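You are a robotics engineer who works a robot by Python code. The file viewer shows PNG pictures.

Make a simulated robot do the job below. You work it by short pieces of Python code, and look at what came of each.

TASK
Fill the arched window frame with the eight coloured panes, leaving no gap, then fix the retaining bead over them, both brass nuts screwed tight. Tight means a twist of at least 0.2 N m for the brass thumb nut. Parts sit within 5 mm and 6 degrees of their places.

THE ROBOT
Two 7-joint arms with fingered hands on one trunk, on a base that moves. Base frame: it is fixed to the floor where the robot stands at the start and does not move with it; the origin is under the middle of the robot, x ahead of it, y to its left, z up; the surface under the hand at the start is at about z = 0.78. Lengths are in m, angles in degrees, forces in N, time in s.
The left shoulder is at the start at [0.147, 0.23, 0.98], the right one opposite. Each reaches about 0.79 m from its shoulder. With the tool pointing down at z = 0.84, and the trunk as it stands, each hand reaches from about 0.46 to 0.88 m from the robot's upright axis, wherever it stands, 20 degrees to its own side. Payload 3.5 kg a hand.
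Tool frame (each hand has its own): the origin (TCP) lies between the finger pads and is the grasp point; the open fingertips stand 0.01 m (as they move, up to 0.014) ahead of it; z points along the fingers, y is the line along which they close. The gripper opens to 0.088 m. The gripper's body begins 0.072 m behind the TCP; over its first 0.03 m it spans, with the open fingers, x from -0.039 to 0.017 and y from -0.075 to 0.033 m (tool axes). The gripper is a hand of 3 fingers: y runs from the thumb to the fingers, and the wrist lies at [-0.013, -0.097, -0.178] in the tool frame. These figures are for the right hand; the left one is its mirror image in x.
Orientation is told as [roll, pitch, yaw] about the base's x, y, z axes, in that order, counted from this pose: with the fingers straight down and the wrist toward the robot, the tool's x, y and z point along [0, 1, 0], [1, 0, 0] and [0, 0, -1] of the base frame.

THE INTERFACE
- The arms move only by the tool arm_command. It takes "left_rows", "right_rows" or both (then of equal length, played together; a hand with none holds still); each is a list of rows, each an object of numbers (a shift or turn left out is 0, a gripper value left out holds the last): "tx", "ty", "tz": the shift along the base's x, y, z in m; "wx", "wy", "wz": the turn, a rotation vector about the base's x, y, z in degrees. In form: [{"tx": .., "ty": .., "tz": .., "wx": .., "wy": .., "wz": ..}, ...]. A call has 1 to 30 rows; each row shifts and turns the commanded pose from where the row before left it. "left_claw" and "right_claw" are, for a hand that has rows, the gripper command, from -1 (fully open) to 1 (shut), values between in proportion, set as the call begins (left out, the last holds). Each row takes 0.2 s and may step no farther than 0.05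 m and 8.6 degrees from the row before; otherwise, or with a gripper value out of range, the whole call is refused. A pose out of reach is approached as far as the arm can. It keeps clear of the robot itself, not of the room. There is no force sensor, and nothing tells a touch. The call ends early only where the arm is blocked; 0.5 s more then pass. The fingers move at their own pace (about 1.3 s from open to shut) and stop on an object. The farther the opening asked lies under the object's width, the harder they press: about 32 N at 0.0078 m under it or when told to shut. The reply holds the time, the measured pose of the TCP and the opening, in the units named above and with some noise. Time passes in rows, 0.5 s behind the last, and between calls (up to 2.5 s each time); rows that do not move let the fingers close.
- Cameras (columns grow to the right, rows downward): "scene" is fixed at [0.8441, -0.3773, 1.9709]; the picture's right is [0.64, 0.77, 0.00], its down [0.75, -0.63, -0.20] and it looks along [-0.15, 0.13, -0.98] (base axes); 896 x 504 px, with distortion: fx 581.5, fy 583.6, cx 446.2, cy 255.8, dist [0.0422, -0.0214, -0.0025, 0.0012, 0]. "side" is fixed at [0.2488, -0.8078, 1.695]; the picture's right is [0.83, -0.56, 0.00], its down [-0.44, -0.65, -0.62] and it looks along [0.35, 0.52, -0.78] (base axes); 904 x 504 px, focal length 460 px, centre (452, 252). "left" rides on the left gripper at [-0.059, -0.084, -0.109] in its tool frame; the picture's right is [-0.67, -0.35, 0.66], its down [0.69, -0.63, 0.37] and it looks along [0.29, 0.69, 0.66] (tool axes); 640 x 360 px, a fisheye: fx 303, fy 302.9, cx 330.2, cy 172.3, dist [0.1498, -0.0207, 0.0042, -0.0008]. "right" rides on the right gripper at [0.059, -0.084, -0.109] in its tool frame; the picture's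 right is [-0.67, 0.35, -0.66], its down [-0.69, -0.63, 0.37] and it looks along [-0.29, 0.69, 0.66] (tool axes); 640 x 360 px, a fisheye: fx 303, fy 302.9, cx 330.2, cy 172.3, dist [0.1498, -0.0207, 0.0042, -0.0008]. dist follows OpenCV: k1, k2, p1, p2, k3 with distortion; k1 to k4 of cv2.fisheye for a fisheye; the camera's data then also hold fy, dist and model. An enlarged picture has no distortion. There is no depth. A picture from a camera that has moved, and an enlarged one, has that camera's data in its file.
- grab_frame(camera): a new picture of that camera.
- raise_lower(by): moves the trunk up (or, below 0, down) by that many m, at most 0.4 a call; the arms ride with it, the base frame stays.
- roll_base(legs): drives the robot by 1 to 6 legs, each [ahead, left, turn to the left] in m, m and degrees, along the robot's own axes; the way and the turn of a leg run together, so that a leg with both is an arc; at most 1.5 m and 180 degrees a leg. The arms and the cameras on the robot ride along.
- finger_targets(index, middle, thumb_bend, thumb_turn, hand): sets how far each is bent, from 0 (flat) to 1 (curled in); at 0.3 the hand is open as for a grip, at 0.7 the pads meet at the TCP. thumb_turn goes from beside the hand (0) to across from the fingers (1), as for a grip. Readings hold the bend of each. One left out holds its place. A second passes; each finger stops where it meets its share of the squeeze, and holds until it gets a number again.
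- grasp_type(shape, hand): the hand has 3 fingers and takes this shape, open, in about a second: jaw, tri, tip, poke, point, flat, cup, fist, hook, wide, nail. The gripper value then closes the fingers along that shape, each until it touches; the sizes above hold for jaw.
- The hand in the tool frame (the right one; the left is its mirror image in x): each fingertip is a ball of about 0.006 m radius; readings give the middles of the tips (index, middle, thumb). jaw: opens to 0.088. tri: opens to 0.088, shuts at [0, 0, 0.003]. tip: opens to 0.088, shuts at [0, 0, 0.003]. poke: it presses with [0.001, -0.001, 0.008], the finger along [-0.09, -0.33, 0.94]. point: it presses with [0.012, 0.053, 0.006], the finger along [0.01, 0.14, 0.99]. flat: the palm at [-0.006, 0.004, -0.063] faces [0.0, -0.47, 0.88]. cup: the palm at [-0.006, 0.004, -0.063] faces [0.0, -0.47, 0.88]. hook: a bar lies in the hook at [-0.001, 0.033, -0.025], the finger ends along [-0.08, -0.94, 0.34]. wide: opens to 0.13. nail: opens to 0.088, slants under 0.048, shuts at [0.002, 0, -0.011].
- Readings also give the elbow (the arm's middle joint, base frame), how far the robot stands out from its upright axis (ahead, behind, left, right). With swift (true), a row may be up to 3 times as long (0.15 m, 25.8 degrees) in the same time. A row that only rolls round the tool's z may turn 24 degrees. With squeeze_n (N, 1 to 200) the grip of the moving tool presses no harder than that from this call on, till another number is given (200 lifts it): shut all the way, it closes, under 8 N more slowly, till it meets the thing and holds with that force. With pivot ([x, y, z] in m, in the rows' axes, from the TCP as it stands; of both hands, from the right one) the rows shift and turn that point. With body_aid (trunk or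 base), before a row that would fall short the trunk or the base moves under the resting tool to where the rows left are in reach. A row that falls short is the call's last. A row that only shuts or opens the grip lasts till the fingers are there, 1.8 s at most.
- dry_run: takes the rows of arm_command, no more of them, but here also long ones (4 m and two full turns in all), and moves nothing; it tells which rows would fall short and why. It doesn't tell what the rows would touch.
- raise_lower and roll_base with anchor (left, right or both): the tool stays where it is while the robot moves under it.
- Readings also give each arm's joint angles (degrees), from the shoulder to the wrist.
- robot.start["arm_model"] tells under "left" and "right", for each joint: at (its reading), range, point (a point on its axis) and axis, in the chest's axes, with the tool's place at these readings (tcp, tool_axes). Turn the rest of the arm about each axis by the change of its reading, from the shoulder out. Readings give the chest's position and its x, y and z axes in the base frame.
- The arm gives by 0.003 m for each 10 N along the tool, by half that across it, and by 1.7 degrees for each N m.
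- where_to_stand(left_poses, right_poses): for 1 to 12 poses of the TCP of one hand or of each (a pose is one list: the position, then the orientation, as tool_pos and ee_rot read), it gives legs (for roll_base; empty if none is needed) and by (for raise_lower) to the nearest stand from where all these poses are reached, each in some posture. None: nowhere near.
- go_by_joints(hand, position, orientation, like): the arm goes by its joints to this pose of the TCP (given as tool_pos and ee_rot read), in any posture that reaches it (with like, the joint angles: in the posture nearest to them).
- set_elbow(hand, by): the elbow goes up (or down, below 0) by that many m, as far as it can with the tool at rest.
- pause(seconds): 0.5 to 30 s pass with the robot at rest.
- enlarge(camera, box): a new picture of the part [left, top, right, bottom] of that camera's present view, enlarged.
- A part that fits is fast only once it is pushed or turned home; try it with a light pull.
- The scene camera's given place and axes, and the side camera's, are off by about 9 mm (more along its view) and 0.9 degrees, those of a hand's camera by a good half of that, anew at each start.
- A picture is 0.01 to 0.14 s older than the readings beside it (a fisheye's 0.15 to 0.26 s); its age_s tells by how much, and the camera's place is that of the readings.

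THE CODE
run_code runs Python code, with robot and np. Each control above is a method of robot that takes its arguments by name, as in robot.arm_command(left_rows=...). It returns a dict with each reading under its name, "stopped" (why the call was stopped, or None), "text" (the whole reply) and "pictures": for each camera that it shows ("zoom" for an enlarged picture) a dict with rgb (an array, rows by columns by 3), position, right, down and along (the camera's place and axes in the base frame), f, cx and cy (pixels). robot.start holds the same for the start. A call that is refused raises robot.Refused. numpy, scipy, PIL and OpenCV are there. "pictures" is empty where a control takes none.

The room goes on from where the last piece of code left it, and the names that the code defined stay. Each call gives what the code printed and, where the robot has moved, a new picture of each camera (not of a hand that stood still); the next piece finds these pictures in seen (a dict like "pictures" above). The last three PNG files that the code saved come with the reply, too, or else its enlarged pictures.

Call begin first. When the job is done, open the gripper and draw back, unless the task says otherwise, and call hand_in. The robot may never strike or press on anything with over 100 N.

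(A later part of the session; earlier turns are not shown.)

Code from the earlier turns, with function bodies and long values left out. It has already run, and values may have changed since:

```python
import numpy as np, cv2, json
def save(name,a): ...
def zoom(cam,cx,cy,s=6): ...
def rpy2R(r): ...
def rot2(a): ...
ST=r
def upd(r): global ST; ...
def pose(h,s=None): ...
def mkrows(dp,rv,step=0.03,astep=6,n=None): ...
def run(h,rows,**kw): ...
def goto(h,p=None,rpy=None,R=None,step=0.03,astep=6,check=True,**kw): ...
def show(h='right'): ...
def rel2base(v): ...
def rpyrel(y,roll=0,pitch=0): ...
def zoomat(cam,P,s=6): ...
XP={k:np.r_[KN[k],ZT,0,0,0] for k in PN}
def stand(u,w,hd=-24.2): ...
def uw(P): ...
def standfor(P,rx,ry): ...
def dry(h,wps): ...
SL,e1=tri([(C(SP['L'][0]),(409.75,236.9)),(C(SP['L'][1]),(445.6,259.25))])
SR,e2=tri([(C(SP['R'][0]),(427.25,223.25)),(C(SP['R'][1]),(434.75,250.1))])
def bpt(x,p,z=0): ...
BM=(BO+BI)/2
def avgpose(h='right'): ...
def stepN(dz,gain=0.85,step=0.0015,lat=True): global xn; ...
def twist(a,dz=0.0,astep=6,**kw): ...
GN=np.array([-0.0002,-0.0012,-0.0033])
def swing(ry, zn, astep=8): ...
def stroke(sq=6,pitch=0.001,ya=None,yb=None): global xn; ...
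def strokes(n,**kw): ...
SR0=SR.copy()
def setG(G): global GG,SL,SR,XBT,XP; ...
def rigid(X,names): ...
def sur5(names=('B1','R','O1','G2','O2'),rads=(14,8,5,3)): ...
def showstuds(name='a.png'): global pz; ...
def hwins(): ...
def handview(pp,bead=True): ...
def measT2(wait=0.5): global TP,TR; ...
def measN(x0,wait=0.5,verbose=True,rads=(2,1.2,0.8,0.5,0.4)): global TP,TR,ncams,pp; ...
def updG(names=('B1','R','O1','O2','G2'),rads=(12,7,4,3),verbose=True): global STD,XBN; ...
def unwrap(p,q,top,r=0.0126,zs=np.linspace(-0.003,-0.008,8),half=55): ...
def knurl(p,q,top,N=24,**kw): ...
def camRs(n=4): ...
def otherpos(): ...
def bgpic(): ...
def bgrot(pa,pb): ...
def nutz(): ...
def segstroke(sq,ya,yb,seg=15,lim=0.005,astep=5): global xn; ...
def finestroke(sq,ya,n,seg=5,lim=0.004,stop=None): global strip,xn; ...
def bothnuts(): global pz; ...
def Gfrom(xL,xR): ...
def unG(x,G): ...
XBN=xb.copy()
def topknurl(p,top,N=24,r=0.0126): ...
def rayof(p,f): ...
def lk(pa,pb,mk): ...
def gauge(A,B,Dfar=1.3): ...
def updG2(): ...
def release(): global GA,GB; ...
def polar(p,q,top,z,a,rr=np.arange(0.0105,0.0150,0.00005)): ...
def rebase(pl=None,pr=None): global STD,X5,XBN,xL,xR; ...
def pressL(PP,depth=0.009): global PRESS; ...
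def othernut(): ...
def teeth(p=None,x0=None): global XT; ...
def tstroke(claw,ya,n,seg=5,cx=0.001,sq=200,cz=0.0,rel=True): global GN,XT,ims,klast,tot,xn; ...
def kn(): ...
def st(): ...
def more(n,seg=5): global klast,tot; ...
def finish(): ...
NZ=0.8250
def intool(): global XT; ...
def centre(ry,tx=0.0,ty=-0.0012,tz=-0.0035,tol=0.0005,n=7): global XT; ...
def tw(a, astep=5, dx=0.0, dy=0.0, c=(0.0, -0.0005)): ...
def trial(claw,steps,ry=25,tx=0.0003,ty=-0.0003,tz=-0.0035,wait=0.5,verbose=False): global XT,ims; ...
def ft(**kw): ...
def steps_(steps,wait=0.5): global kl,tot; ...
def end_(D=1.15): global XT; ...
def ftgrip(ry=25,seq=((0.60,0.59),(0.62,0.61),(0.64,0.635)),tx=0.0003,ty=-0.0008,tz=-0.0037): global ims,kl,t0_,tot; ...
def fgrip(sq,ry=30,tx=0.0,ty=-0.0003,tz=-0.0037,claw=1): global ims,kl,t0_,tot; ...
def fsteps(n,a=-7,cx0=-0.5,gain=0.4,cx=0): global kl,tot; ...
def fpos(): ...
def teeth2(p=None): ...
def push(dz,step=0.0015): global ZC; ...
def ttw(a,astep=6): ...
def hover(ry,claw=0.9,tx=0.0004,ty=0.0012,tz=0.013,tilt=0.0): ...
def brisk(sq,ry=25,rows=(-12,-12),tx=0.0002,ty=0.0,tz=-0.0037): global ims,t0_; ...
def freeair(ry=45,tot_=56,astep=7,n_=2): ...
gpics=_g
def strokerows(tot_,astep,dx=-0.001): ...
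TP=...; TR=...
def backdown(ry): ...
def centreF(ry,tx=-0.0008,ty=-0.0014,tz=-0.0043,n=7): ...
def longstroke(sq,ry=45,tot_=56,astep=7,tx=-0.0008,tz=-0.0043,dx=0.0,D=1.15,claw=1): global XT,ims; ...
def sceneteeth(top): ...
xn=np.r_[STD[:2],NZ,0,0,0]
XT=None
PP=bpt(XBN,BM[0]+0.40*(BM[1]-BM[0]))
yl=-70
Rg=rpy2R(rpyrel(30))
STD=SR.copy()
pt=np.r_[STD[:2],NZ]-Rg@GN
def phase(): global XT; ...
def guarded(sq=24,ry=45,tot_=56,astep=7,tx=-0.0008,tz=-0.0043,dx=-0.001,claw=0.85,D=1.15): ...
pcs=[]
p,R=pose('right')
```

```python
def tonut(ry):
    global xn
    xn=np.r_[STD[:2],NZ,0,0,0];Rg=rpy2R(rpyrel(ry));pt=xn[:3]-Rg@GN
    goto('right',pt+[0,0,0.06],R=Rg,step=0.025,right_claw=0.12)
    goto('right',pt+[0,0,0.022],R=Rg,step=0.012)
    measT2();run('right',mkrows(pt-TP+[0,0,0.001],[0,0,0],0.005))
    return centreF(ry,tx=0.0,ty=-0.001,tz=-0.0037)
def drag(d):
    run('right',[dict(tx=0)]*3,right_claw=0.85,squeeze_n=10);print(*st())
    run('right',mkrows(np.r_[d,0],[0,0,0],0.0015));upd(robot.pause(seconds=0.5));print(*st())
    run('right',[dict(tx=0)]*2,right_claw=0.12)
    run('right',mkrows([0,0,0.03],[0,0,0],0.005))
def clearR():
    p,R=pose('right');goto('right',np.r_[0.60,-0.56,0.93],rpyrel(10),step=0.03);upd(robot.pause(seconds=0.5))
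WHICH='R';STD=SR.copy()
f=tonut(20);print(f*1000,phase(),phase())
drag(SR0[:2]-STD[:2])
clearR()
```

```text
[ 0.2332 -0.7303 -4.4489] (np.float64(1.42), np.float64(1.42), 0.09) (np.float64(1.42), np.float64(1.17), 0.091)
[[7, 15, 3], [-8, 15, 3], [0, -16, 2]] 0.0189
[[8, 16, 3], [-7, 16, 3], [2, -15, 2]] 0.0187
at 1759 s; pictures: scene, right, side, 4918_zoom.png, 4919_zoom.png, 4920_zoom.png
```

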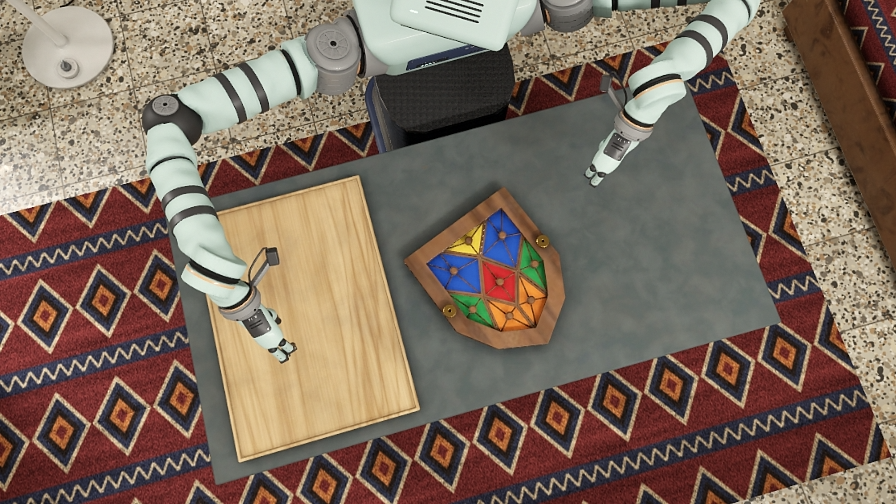

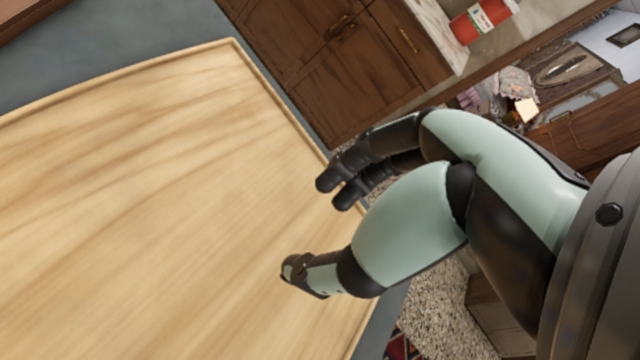

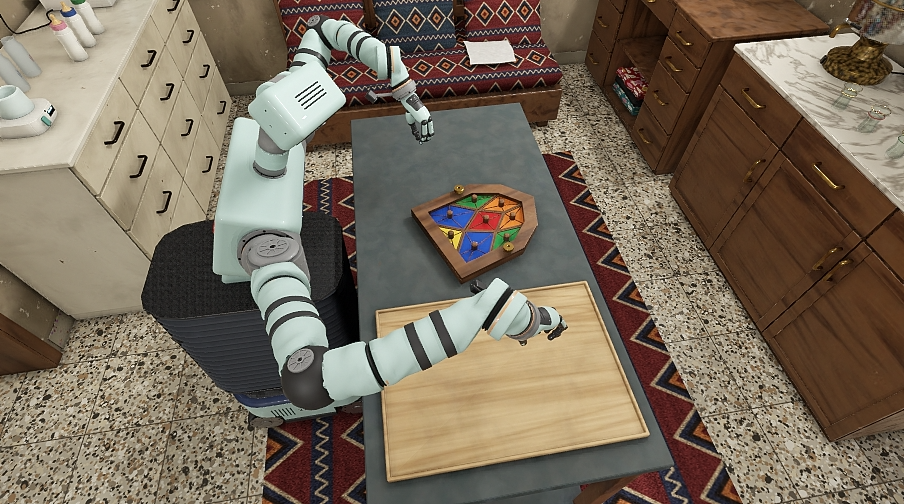

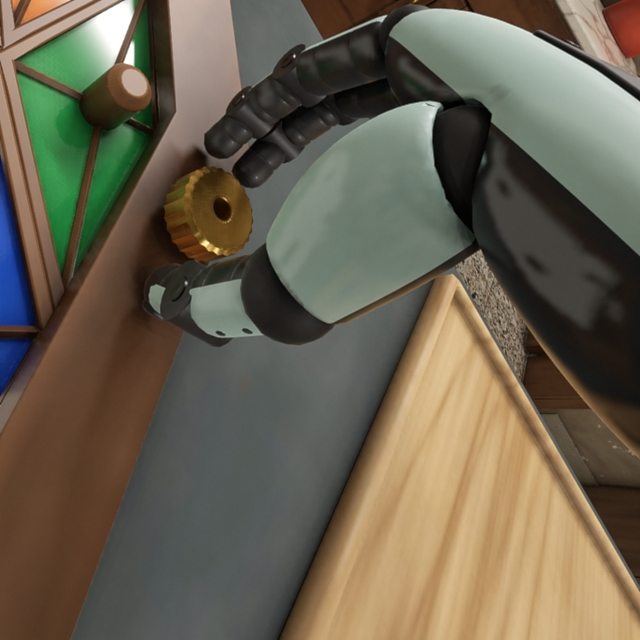

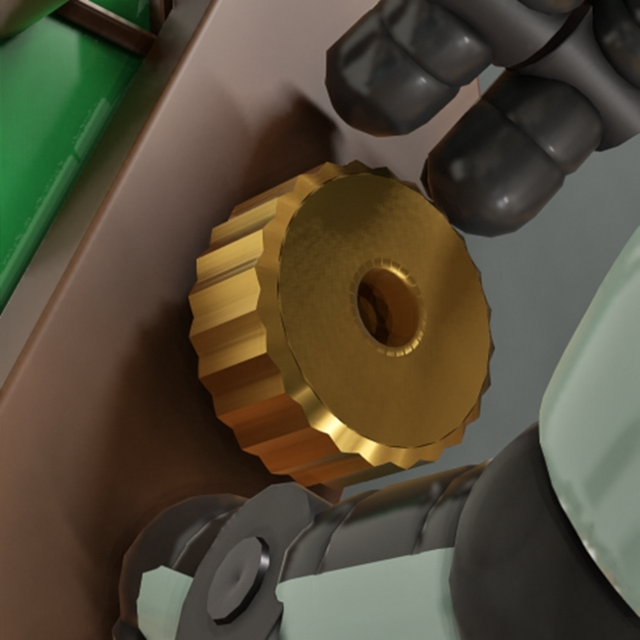

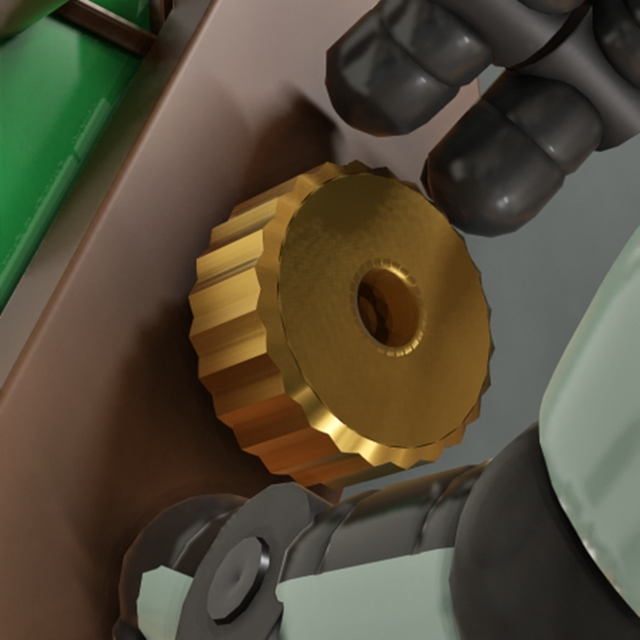

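```python
rebase((543,241),(450,310))
WHICH='R';STD=SR.copy()
def tonut_top(ry,tilt):
    Rg=rpy2R(rpyrel(ry));pt=np.r_[STD[:2],NZ]-Rg@GN
    goto('right',pt+[0,0,0.06],R=Rg,step=0.025,right_claw=0.12)
    goto('right',pt+[0,0,0.028],R=Rg,step=0.012)
tonut_top(0,-3)
ims=[]
f=hover(0,tilt=-3,ty=0.0014,claw=0.90);ZC=f[2]
Fr=gpics();print(teeth2())
push(ZC+0.001);f=push(0.008)
Aref=gpics();print('no twist: loaded -> free',gauge(Aref,Fr,1.15)[:2])
upd(robot.pause(seconds=1.0));Aref2=gpics();print('1 s later',gauge(Aref2,Fr,1.15)[:2])
run('right',mkrows([0,0,0.023],[0,0,0],0.003));f=fpos();Fr2=gpics();print('free again',np.round(f*1000,1),gauge(Fr2,Fr,1.15)[:2],othernut())
save('a.png',np.hstack(ims))
```

```text
[759.26 -63.22 825.04] [(72, 72), (46, 56), (65, 72), (33, 64)]
[ 747.51 -297.19  824.88] [(72, 72), (31, 34), (72, 72), (49, 68)]
[759.26 -63.22 825.04] [(72, 72), (47, 58), (65, 72), (33, 64)]
[ 747.51 -297.19  824.88] [(72, 72), (30, 35), (72, 72), (52, 68)]
G [0.94 4.37 1.73] bead [-0.17 -0.24  0.83  0.3   0.1   0.19]
{'Y': [0.25, 0.76, -0.04], 'B1': [0.7, 0.41, -0.19], 'R': [0.37, -0.25, 0.46], 'B2': [0.11, 0.78, 0.17], 'O1': [0.31, -0.22, 0.8], 'G1': [-1.57, 0.65, 0.28], 'G2': [0.18, 0.07, 0.11], 'O2': [-0.75, 0.19, 0.42]}
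  nut in tool [-0.8  1.5 16.4]
  nut in tool [ 0.7  1.1 13.8]
[[7, 8, 3], [-8, 8, 3], [0, -9, 2]] 0.0043 tip heights [11.2 11.1 10.9]
[(0.082, 4.5, np.float64(12.5)), (0.094, 4.0, np.float64(12.3))]
  asked -1.0 is 8.4 gives 9.4 mm [-0.   1.5] [[7, 8, 3], [-8, 3, 1], [-2, -9, 1]] 0.0071 None
  asked -9.0 is 8.1 gives 17.1 mm [-0.8  1.1] [[7, 8, 3], [-8, 3, 1], [-2, -9, 1]] 0.0065 None
no twist: loaded -> free (array([0.389, 1.349, 0.3  ]), array([-1.43,  0.46, -5.55]))
1 s later (array([0.386, 1.356, 0.298]), array([-1.43,  0.45, -5.55]))
free again [ 0.3  1.5 13.2] (array([0.222, 0.068, 0.083]), array([-0.5 ,  0.44, -0.6 ])) [-0.   0.1]
at 1778 s; pictures: scene, right, side, a.png
```

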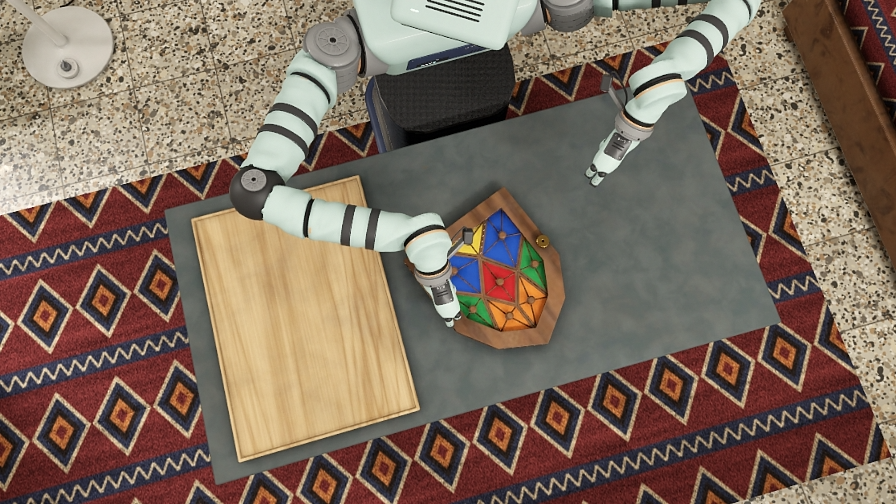

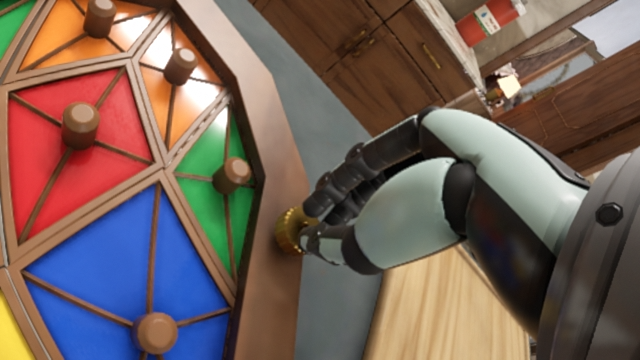

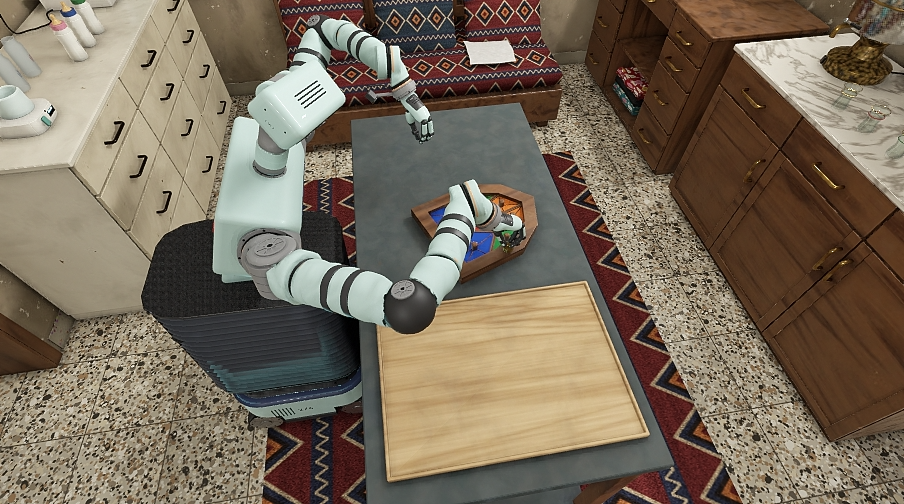

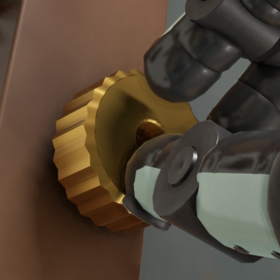

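```python
run('right',mkrows([0,0,0.06],[0,0,0],0.012),right_claw=0.12)
goto('left',rel2base([0.48,0.36,1.0]),rpyrel(-20),step=0.03,left_claw=0.0)
WHICH='L';STD=SL.copy()
standfor(STD,0.60,-0.13);show('right');show('left')
f=tonut(10);ph0=phase();print(f*1000,ph0)
run('right',mkrows([0,0,0.02],[0,0,0],0.004))
ims=[]
f=hover(28,tilt=-3.5,ty=0.0014,claw=0.90);ZC=f[2]
print(teeth2());A0=gpics()
push(ZC+0.001);f=push(0.004);f=push(0.004)
A1=gpics();print('no twist',gauge(A1,A0,1.3)[:2])
print(teeth2());save('a.png',np.hstack(ims))
```

```text
right [0.7996, -0.0973, 0.8987] [-0.1, -2.8, -24.0] w 0.038 q [120.4, 66.0, -80.4, 102.0, 95.7, -87.0, 93.3] el [0.4588, -0.2235, 1.056] base [0.264, 0.2961, -24.0] t 1785.2
left [0.8452, 0.4285, 1.0014] [0.1, -0.3, -44.0] w 0.0414 q [116.8, 117.0, -63.8, 115.9, 137.3, -88.1, 37.6] el [0.6217, 0.7059, 1.0617] base [0.264, 0.2961, -24.0] t 1785.2
[ 0.0478 -0.7212 -3.649 ] (np.float64(14.77), np.float64(14.52), 0.098)
  nut in tool [-0.4  0.9 16.5]
  nut in tool [-0.3  1.5 15.5]
  nut in tool [ 1.   1.4 13.3]
  nut in tool [ 1.   1.7 13.2]
  nut in tool [-0.   1.5 12.6]
[[7, 8, 3], [-8, 8, 4], [-1, -9, 2]] 0.0033 tip heights [10.   9.2 10.1]
[(0.092, 2.5, np.float64(11.8)), (0.091, 1.5, np.float64(11.5))]
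  asked -1.0 is 8.4 gives 9.4 mm [-1.   1.9] [[8, 8, 3], [-6, 9, 2], [1, -8, 3]] 0.0039 None
  asked -5.0 is 7.7 gives 12.7 mm [-1.8  3. ] [[8, 9, 1], [-8, 4, 1], [0, -8, 2]] 0.0075 None
  asked -9.0 is 7.2 gives 16.2 mm [-2.4  3.2] [[7, 8, 2], [-8, 2, 0], [0, -6, 2]] 0.0066 None
no twist (array([-0.283,  1.087,  0.141]), array([-2.25,  1.87, -5.48]))
[(0.077, 2.5, np.float64(11.7)), (0.087, 3.0, np.float64(11.4))]
at 1818 s; pictures: scene, right, left, side, a.png
```

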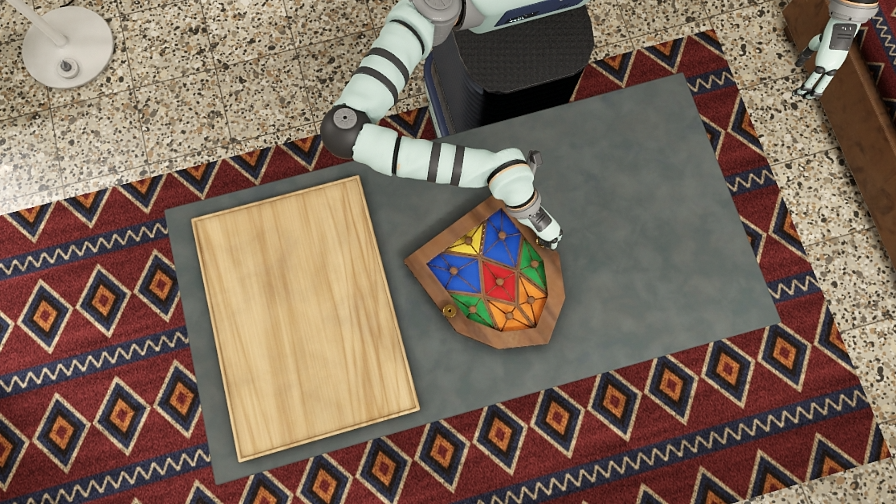

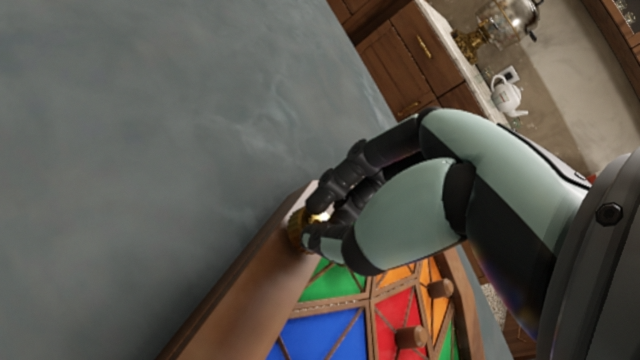

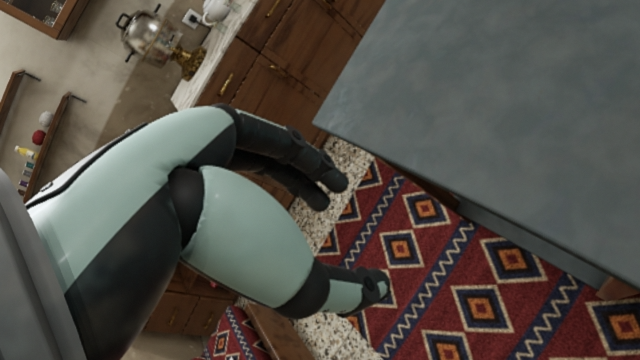

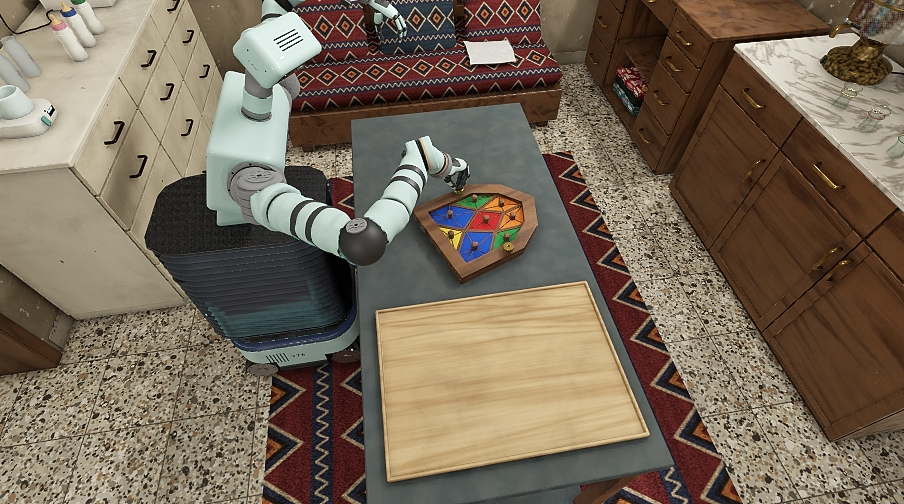

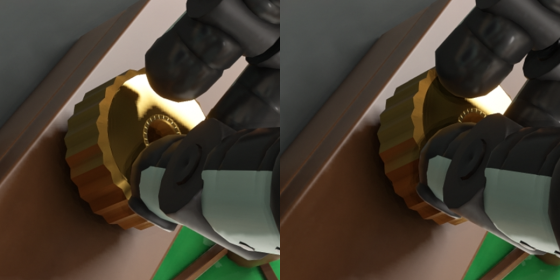

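```python
def ttw(a,astep=6):
    cw=(TR@np.r_[0.0,0.0015,0])[:2];d=cw-rot2(a)@cw
    run('right',mkrows(np.r_[d,0],[0,0,a],0.01,astep));f=fpos();print('  twist',a,np.round(f*1000,1),teeth2(),*st(),ST['stopped']);return f
for i in range(4):
    f=ttw(-9)
    if ST['stopped'] or np.hypot(f[0]-0.0004,f[1]-0.0014)>0.004 or f[2]<0.006: print('check');break
A=gpics()
run('right',mkrows([0,0,0.023],[0,0,0],0.003));f=fpos();B=gpics();print('twisted: loaded -> free',np.round(f*1000,1),gauge(A,B,1.3)[:2],teeth2(),othernut())
im=np.hstack(ims[-6:]);save('a.png',im)
```

```text
twist -9 [-1.9  2.1  6.2] [(0.086, 2.5, np.float64(11.5)), (0.069, 14.5, np.float64(11.3))] [[7, 9, 3], [-7, 3, 1], [-2, -8, 1]] 0.0068 None
  twist -9 [-3.6  3.5  7.8] [(0.088, 0.0, np.float64(11.6)), (0.084, 14.5, np.float64(11.3))] [[7, 6, 2], [-8, 5, 0], [-3, -6, 1]] 0.0067 None
check
twisted: loaded -> free [-0.2  3.2 13.2] (array([-0.084,  1.003, -0.16 ]), array([-3.21,  0.46, -5.2 ])) [(0.091, 0.0, np.float64(11.7)), (0.086, 14.5, np.float64(11.4))] [ 0.  -0.2]
at 1824 s; pictures: scene, right, side, a.png
```

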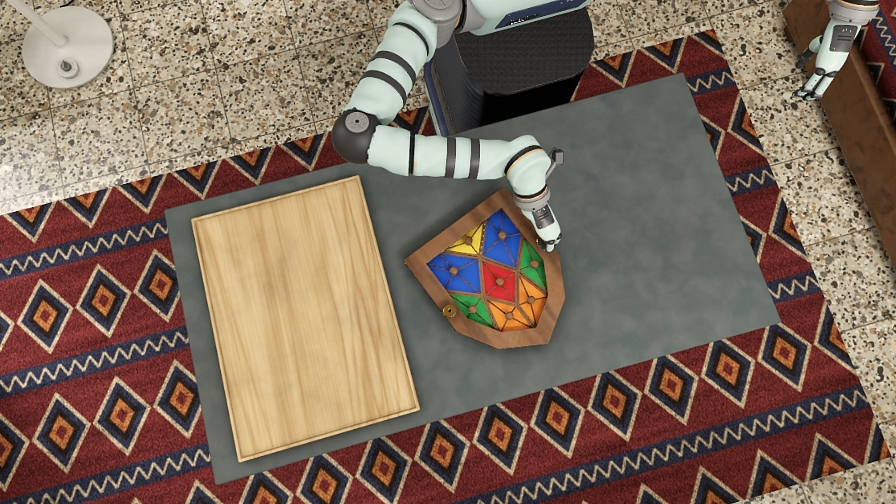

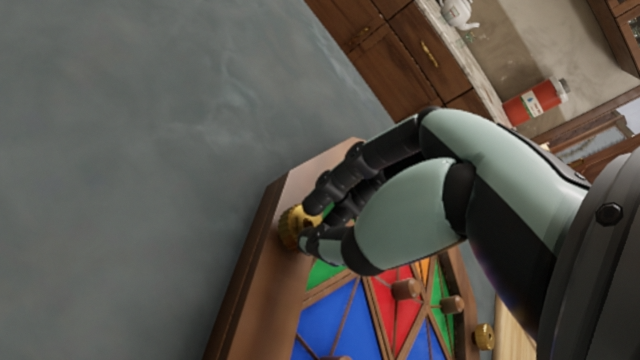

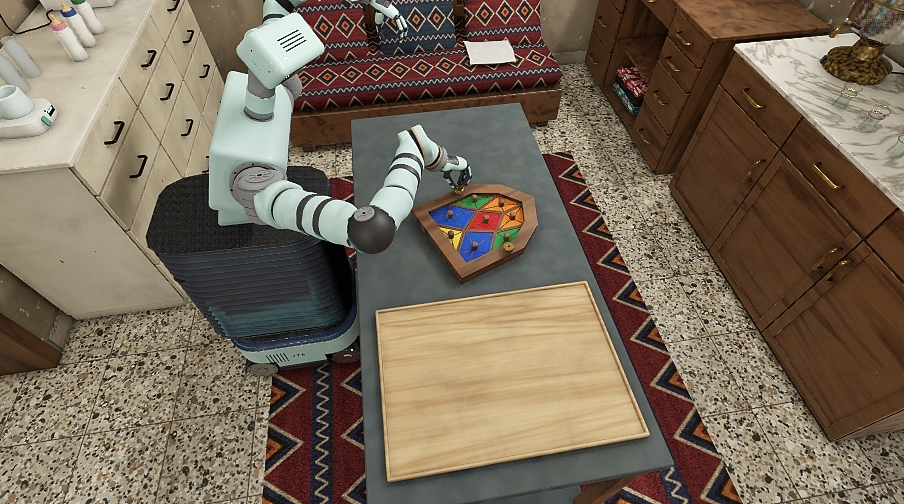

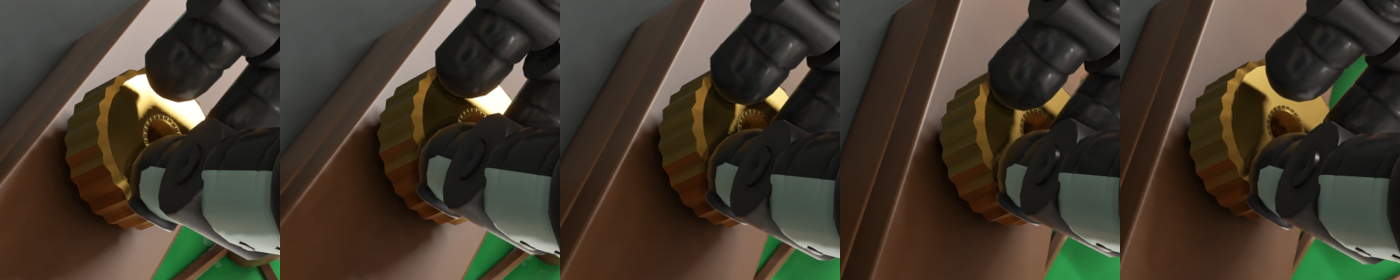

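```python
def toptwist(ry=28,n=4,claw=0.88,tilt=-3.5,tx=0.0006,ty=0.001,D=1.3,a=-9):
    global ZC,ims
    ims=[]
    run('right',[dict(tx=0)]*2,right_claw=0.7)
    f=hover(ry,tilt=tilt,tx=tx,ty=ty,claw=claw);ZC=f[2]
    print(teeth2());A0=gpics()
    push(ZC+0.001);f=push(0.004);f=push(0.004)
    A1=gpics();print('no twist',gauge(A1,A0,D)[:2])
    for i in range(n):
        if ST['stopped'] or np.hypot(f[0]-0.0004,f[1]-0.0014)>0.004 or f[2]<0.006: print('check');break
        f=ttw(a)
    A=gpics()
    run('right',mkrows([0,0,0.023],[0,0,0],0.003));f=fpos();B=gpics();print('twisted: loaded -> free',np.round(f*1000,1),gauge(A,B,D)[:2],teeth2(),othernut())
    save('a.png',np.hstack(ims[-6:]))
toptwist()
```

```text
nut in tool [ 0.6  1.3 15.5]
  nut in tool [-0.1  0.4 13.5]
  nut in tool [ 0.7  0.4 13.5]
[[7, 8, 2], [-7, 9, 4], [0, -9, 2]] 0.0035 tip heights [11.5  9.6 10.5]
[(0.092, 2.5, np.float64(11.8)), (0.09, 2.0, np.float64(11.5))]
  asked -1.0 is 7.9 gives 8.9 mm [0.9 0.5] [[7, 8, 4], [-6, 8, 3], [0, -10, 2]] 0.0061 None
  asked -5.0 is 7.9 gives 12.9 mm [0.8 1.2] [[7, 7, 2], [-9, 0, 0], [-1, -9, 2]] 0.0048 None
  asked -9.0 is 7.3 gives 16.3 mm [0.1 1.1] [[7, 8, 3], [-8, 4, 1], [-2, -8, 2]] 0.0084 None
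no twist (array([-0.145,  0.98 ,  0.208]), array([-0.92,  1.13, -5.77]))
  twist -9 [-0.3  0.9  7.6] [(0.093, 2.5, np.float64(11.7)), (0.087, 2.0, np.float64(11.3))] [[7, 7, 2], [-6, 5, 2], [-3, -8, 2]] 0.0068 None
  twist -9 [-1.2  1.3  7.5] [(0.089, 0.5, np.float64(11.7)), (0.087, 14.5, np.float64(11.4))] [[8, 6, 2], [-8, 5, 0], [-5, -8, 1]] 0.0072 None
  twist -9 [-1.5  1.1  6.8] [(0.095, 1.0, np.float64(11.9)), (0.087, 14.5, np.float64(11.6))] [[7, 5, 0], [-8, 5, 1], [-5, -8, 0]] 0.0083 None
  twist -9 [-1.1  2.3  7.3] [(0.1, 0.0, np.float64(12.6)), (0.092, 14.5, np.float64(12.2))] [[7, 3, 1], [-8, 4, 1], [-6, -6, 1]] 0.007 None
twisted: loaded -> free [ 0.2  0.5 15.1] (array([ 0.605,  0.788, -0.544]), array([-0.75,  1.85, -8.17])) [(0.1, 14.5, np.float64(12.4)), (0.092, 14.0, np.float64(12.1))] [ 0.  -0.2]
at 1845 s; pictures: scene, right, side, a.png
```

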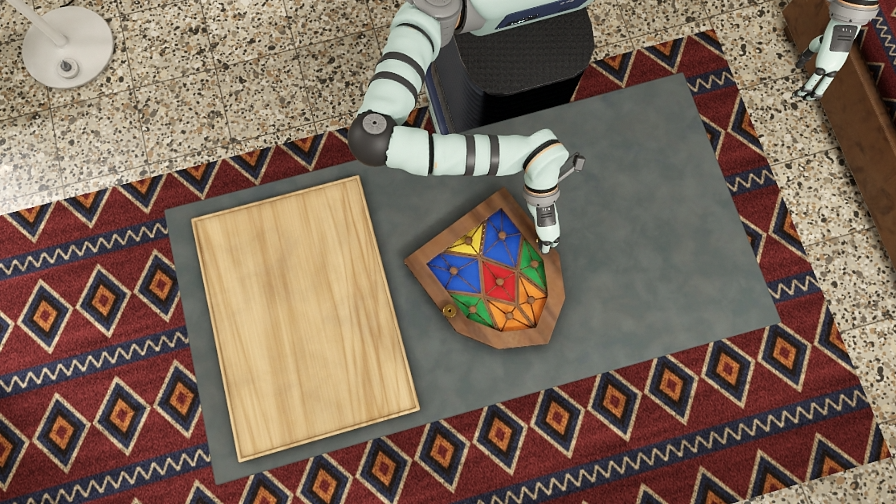

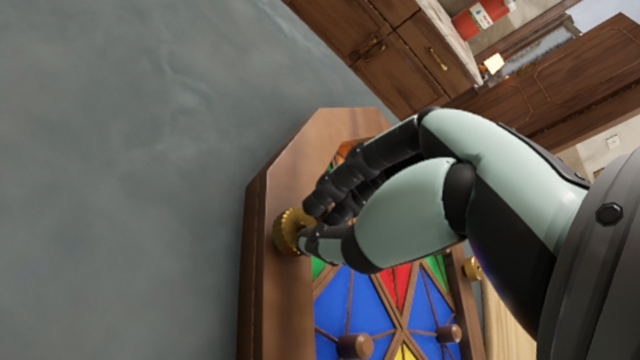

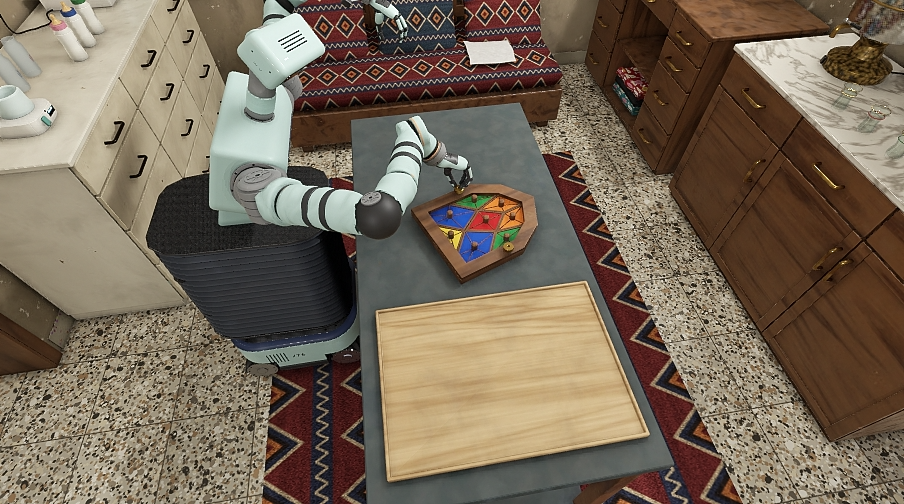

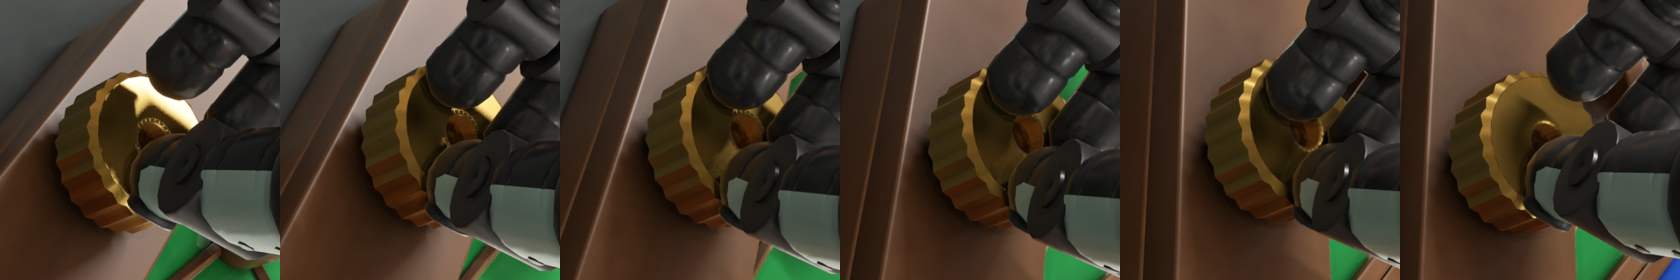

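```python
run('right',[dict(tx=0)]*2,right_claw=0.7)
f=hover(-8,tilt=-3.5,tx=0.0006,ty=0.001,claw=0.88);ZC=f[2]
A0=gpics();push(ZC+0.001);f=push(0.004);f=push(0.004);A1=gpics()
run('right',mkrows([0,0,0.023],[0,0,0],0.003));f=fpos();B=gpics();print('no twist: loaded -> free',gauge(A1,B,1.3)[:2])
run('right',[dict(tx=0)]*2,right_claw=0.12)
backdown(10);f=centreF(10,tx=0.0,ty=-0.001,tz=-0.0037);print(f*1000,'teeth before',ph0,'now',phase(),othernut())
save('a.png',zoom('right',315,225,6)['rgb'][::2,::2])
```

```text
nut in tool [ 1.1  1.6 16. ]
  nut in tool [ 0.9  0.8 14.6]
  nut in tool [-0.1  1.2 13.3]
  nut in tool [ 0.4  0.8 13. ]
[[6, 9, 2], [-6, 9, 4], [0, -10, 3]] 0.0049 tip heights [11.2 10.   8.9]
  asked -1.0 is 9.2 gives 10.2 mm [0.2 1.6] [[8, 8, 3], [-7, 9, 3], [0, -9, 3]] 0.0053 None
  asked -5.0 is 9.2 gives 14.2 mm [0.1 1.8] [[8, 8, 3], [-7, 9, 3], [0, -8, 3]] 0.0047 None
  asked -9.0 is 9.1 gives 18.1 mm [0.1 2.1] [[6, 8, 3], [-8, 8, 3], [0, -10, 1]] 0.0062 None
no twist: loaded -> free (array([ 0.504,  0.779, -0.112]), array([-0.63,  1.21, -6.75]))
[-0.1491 -1.5197 -3.8355] teeth before (np.float64(14.77), np.float64(14.52), 0.098) now (np.float64(0.02), np.float64(14.77), 0.099) [ 0.  -0.2]
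at 1867 s; pictures: scene, right, side, a.png
```

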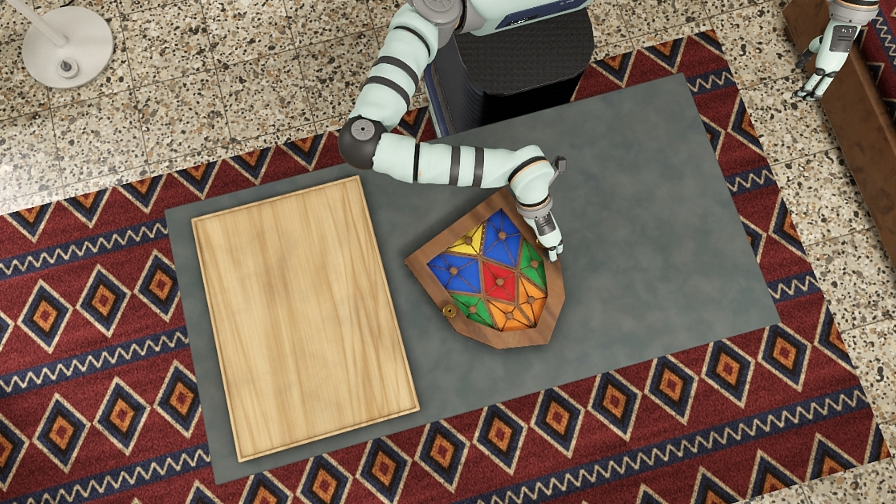

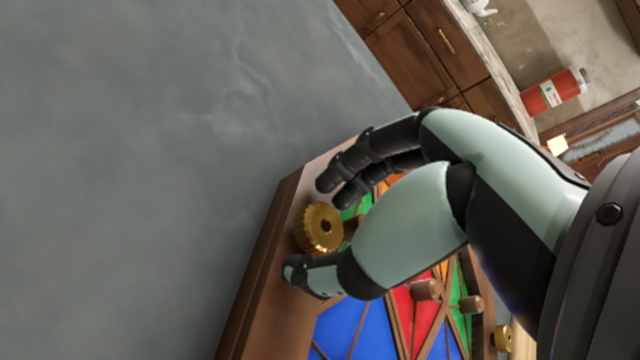

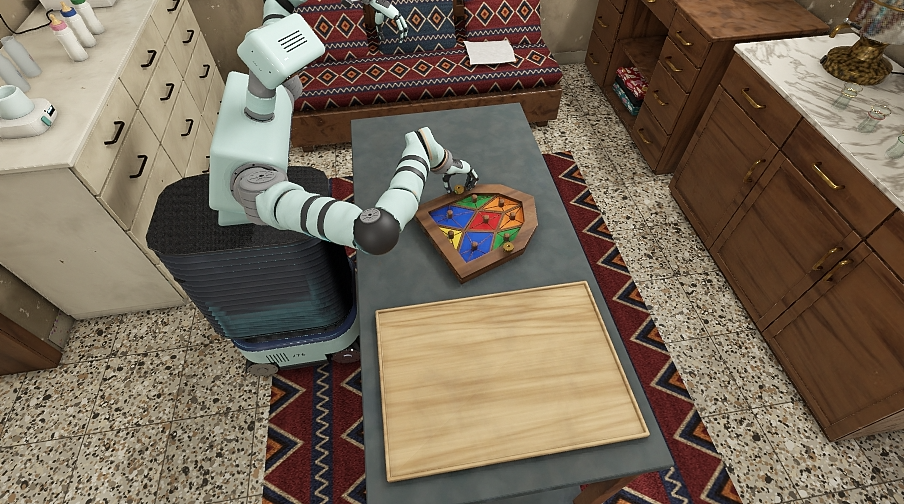

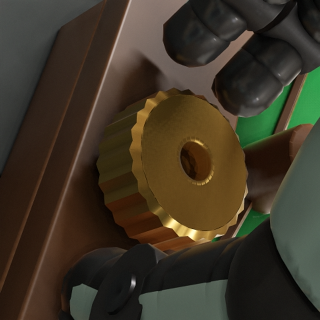

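```python
run('right',mkrows([0,0,0.06],[0,0,0],0.008))
stand(0.155,0.29);show('right')
PP=bpt(XBN,BM[4]);print(uw(PP),uw(STD))
for yl in (-80,-70,-60): print(yl,dry('left',[(np.r_[PP[:2],0.93],rpyrel(yl)),(np.r_[PP[:2],0.805],rpyrel(yl))]))
print(dry('right',[(np.r_[STD[:2],0.86],rpyrel(62)),(np.r_[STD[:2],0.82],rpyrel(62)),(np.r_[STD[:2],0.82],rpyrel(20))]))
```

```text
right [0.7608, -0.1606, 0.8811] [-0.2, 0.1, -14.4] w 0.0387 q [116.1, 69.4, -75.2, 113.2, 97.8, -87.3, 90.7] el [0.4387, -0.3314, 1.0457] base [0.2629, 0.1967, -24.0] t 1871.6
[0.8835 0.1163] [0.7181 0.2547]
-80 (5, 'left hand would fall short: row 4, 5 (row 4: the arm is stretched; short by 0.083 m and 8.0 degrees; no clear posture reaches the last pose from here; it does with the base 0.141 m ahead and -0.141 to the left; with body_aid the robot looks for a place from which the rows are in reach)')
-70 (5, 'left hand would fall short: row 4, 5 (row 4: the arm is stretched; short by 0.069 m and 6.0 degrees; no clear posture reaches the last pose from here; it does with the base 0.071 m ahead and -0.071 to the left; with body_aid the robot looks for a place from which the rows are in reach)')
-60 (5, 'left hand would fall short: row 4, 5 (row 4: the arm is stretched; short by 0.058 m and 4.0 degrees; no clear posture reaches the last pose from here; it does with the base 0.071 m ahead and -0.071 to the left; with body_aid the robot looks for a place from which the rows are in reach)')
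(7, 'every row is in reach')
at 1872 s; pictures: scene, right, left, side
```

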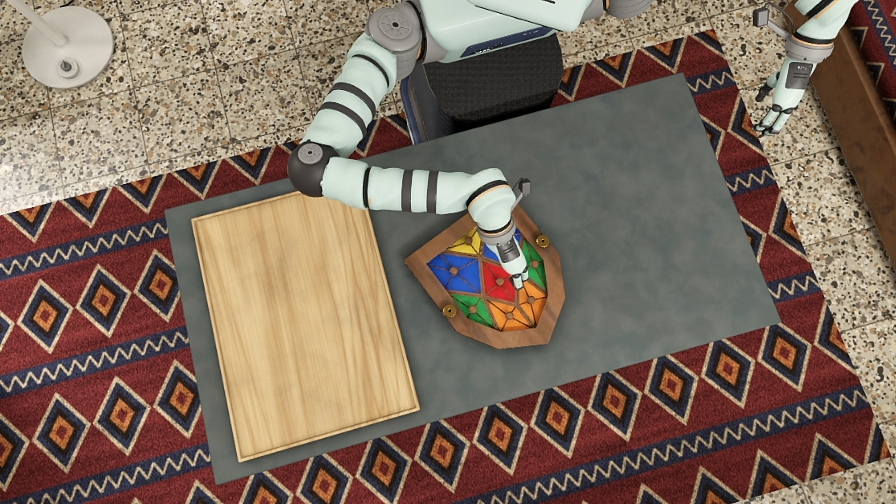

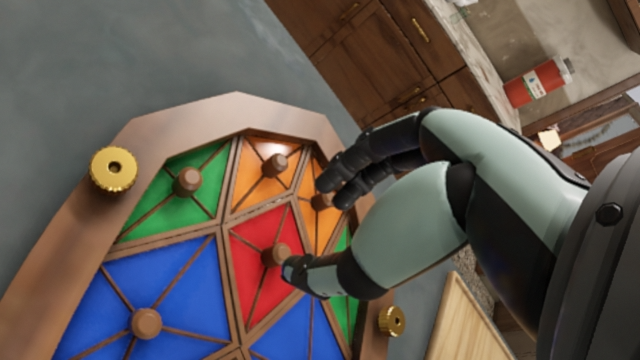

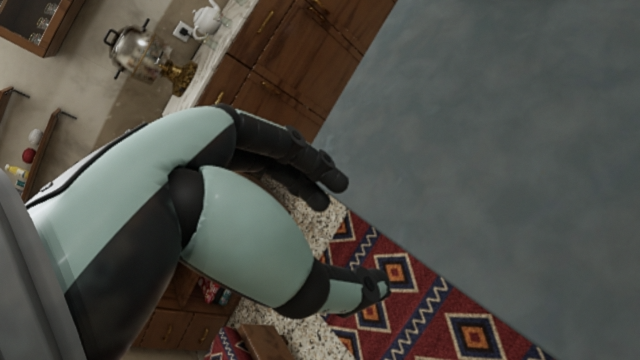

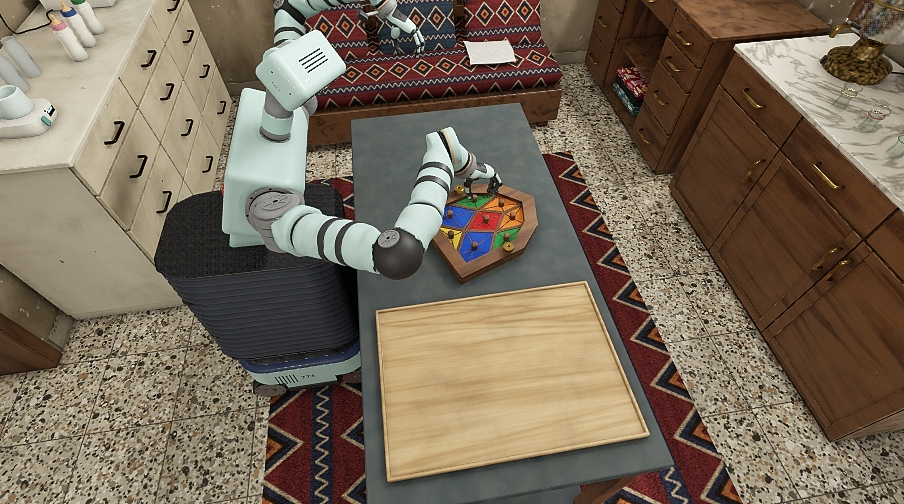

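```python
p,R=pose('right');goto('right',np.r_[p[:2],0.90],R=R,step=0.02)
stand(0.158,0.13);show('right');show('left')
for yl in (-80,-70,-60): print(yl,dry('left',[(np.r_[PP[:2],0.93],rpyrel(yl)),(np.r_[PP[:2],0.805],rpyrel(yl))]))
print(dry('right',[(np.r_[STD[:2],0.88],rpyrel(62)),(np.r_[STD[:2],0.82],rpyrel(62)),(np.r_[STD[:2],0.82],rpyrel(20))]))
```

```text
right [0.6912, -0.3016, 0.9032] [-0.2, 0.1, -14.3] w 0.0387 q [118.6, 70.2, -74.4, 112.9, 101.5, -89.4, 90.2] el [0.3691, -0.4752, 1.0576] base [0.1945, 0.0571, -24.2] t 1875.7
left [0.7781, 0.1879, 1.0013] [0.0, -0.1, -44.1] w 0.0414 q [117.0, 118.5, -63.7, 117.2, 137.7, -87.7, 37.4] el [0.5432, 0.4694, 1.0655] base [0.1945, 0.0571, -24.2] t 1875.7
-80 (5, 'left hand would fall short: row 4, 5 (row 4: the arm is stretched; short by 0.02 m and 3.0 degrees; the last pose is in reach with the trunk moved by -0.05 m; with body_aid the robot looks for a place from which the rows are in reach)')
-70 (5, 'left hand would fall short: row 4 (row 4: the arm is stretched; short by 0.003 m and 0.0 degrees; another posture of the arm reaches the last pose; with body_aid the robot looks for a place from which the rows are in reach)')
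-60 (5, 'every row is in reach')
(7, 'every row is in reach')
at 1876 s; pictures: scene, right, left, side
```

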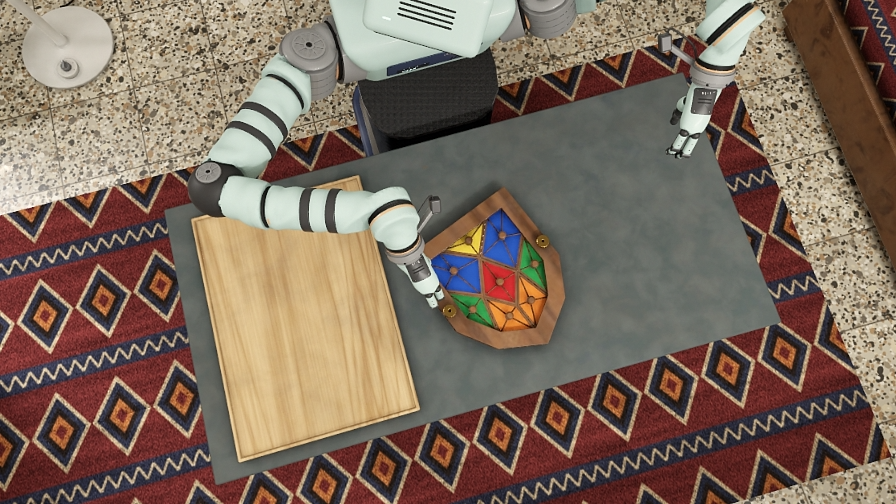

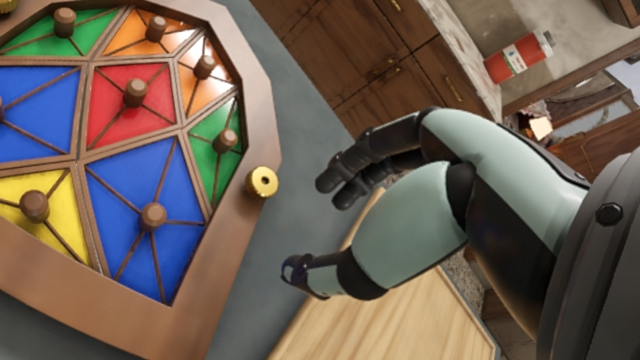

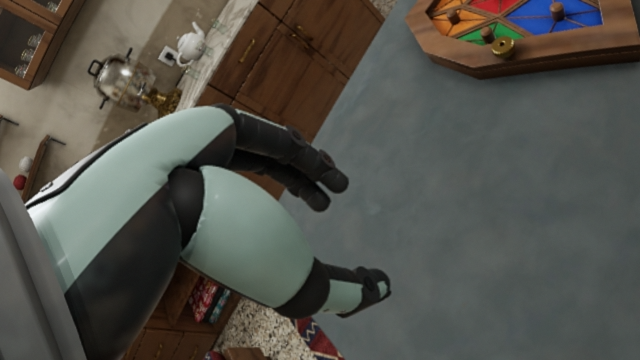

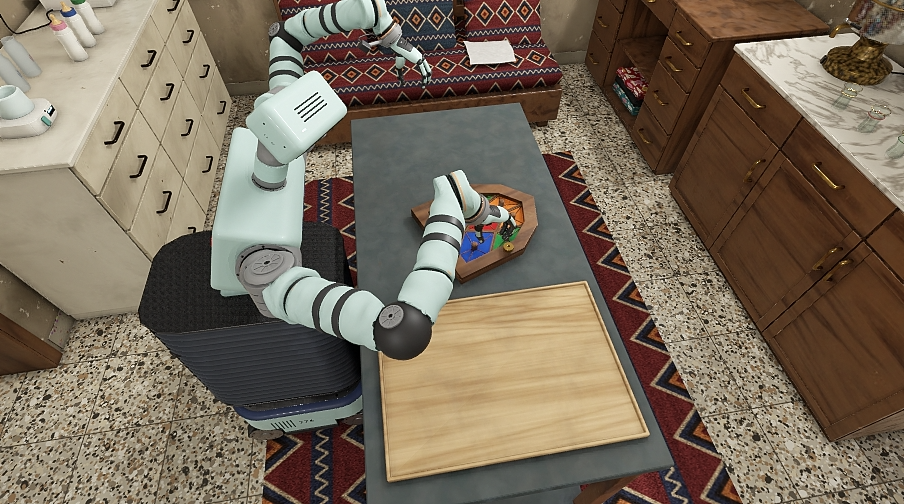

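```python
stand(0.158,0.35);show('right');show('left')
PP=bpt(XBN,BM[2]);print(uw(PP))
for yl in (-80,-70,-60): print(yl,dry('left',[(np.r_[PP[:2],0.93],rpyrel(yl)),(np.r_[PP[:2],0.805],rpyrel(yl))]))
```

```text
right [0.7791, -0.1096, 0.9028] [-0.2, 0.1, -14.5] w 0.0387 q [118.6, 70.2, -74.4, 112.9, 101.5, -89.4, 90.2] el [0.4627, -0.281, 1.0588] base [0.288, 0.2529, -24.2] t 1878.7
left [0.8697, 0.3803, 1.0005] [0.0, -0.1, -44.2] w 0.0414 q [117.0, 118.5, -63.7, 117.2, 137.7, -87.7, 37.4] el [0.6384, 0.6618, 1.0626] base [0.288, 0.2529, -24.2] t 1878.7
[0.8302 0.2509]
-80 (5, 'every row is in reach')
-70 (5, 'every row is in reach')
-60 (5, 'every row is in reach')
at 1879 s; pictures: scene, right, left, side
```

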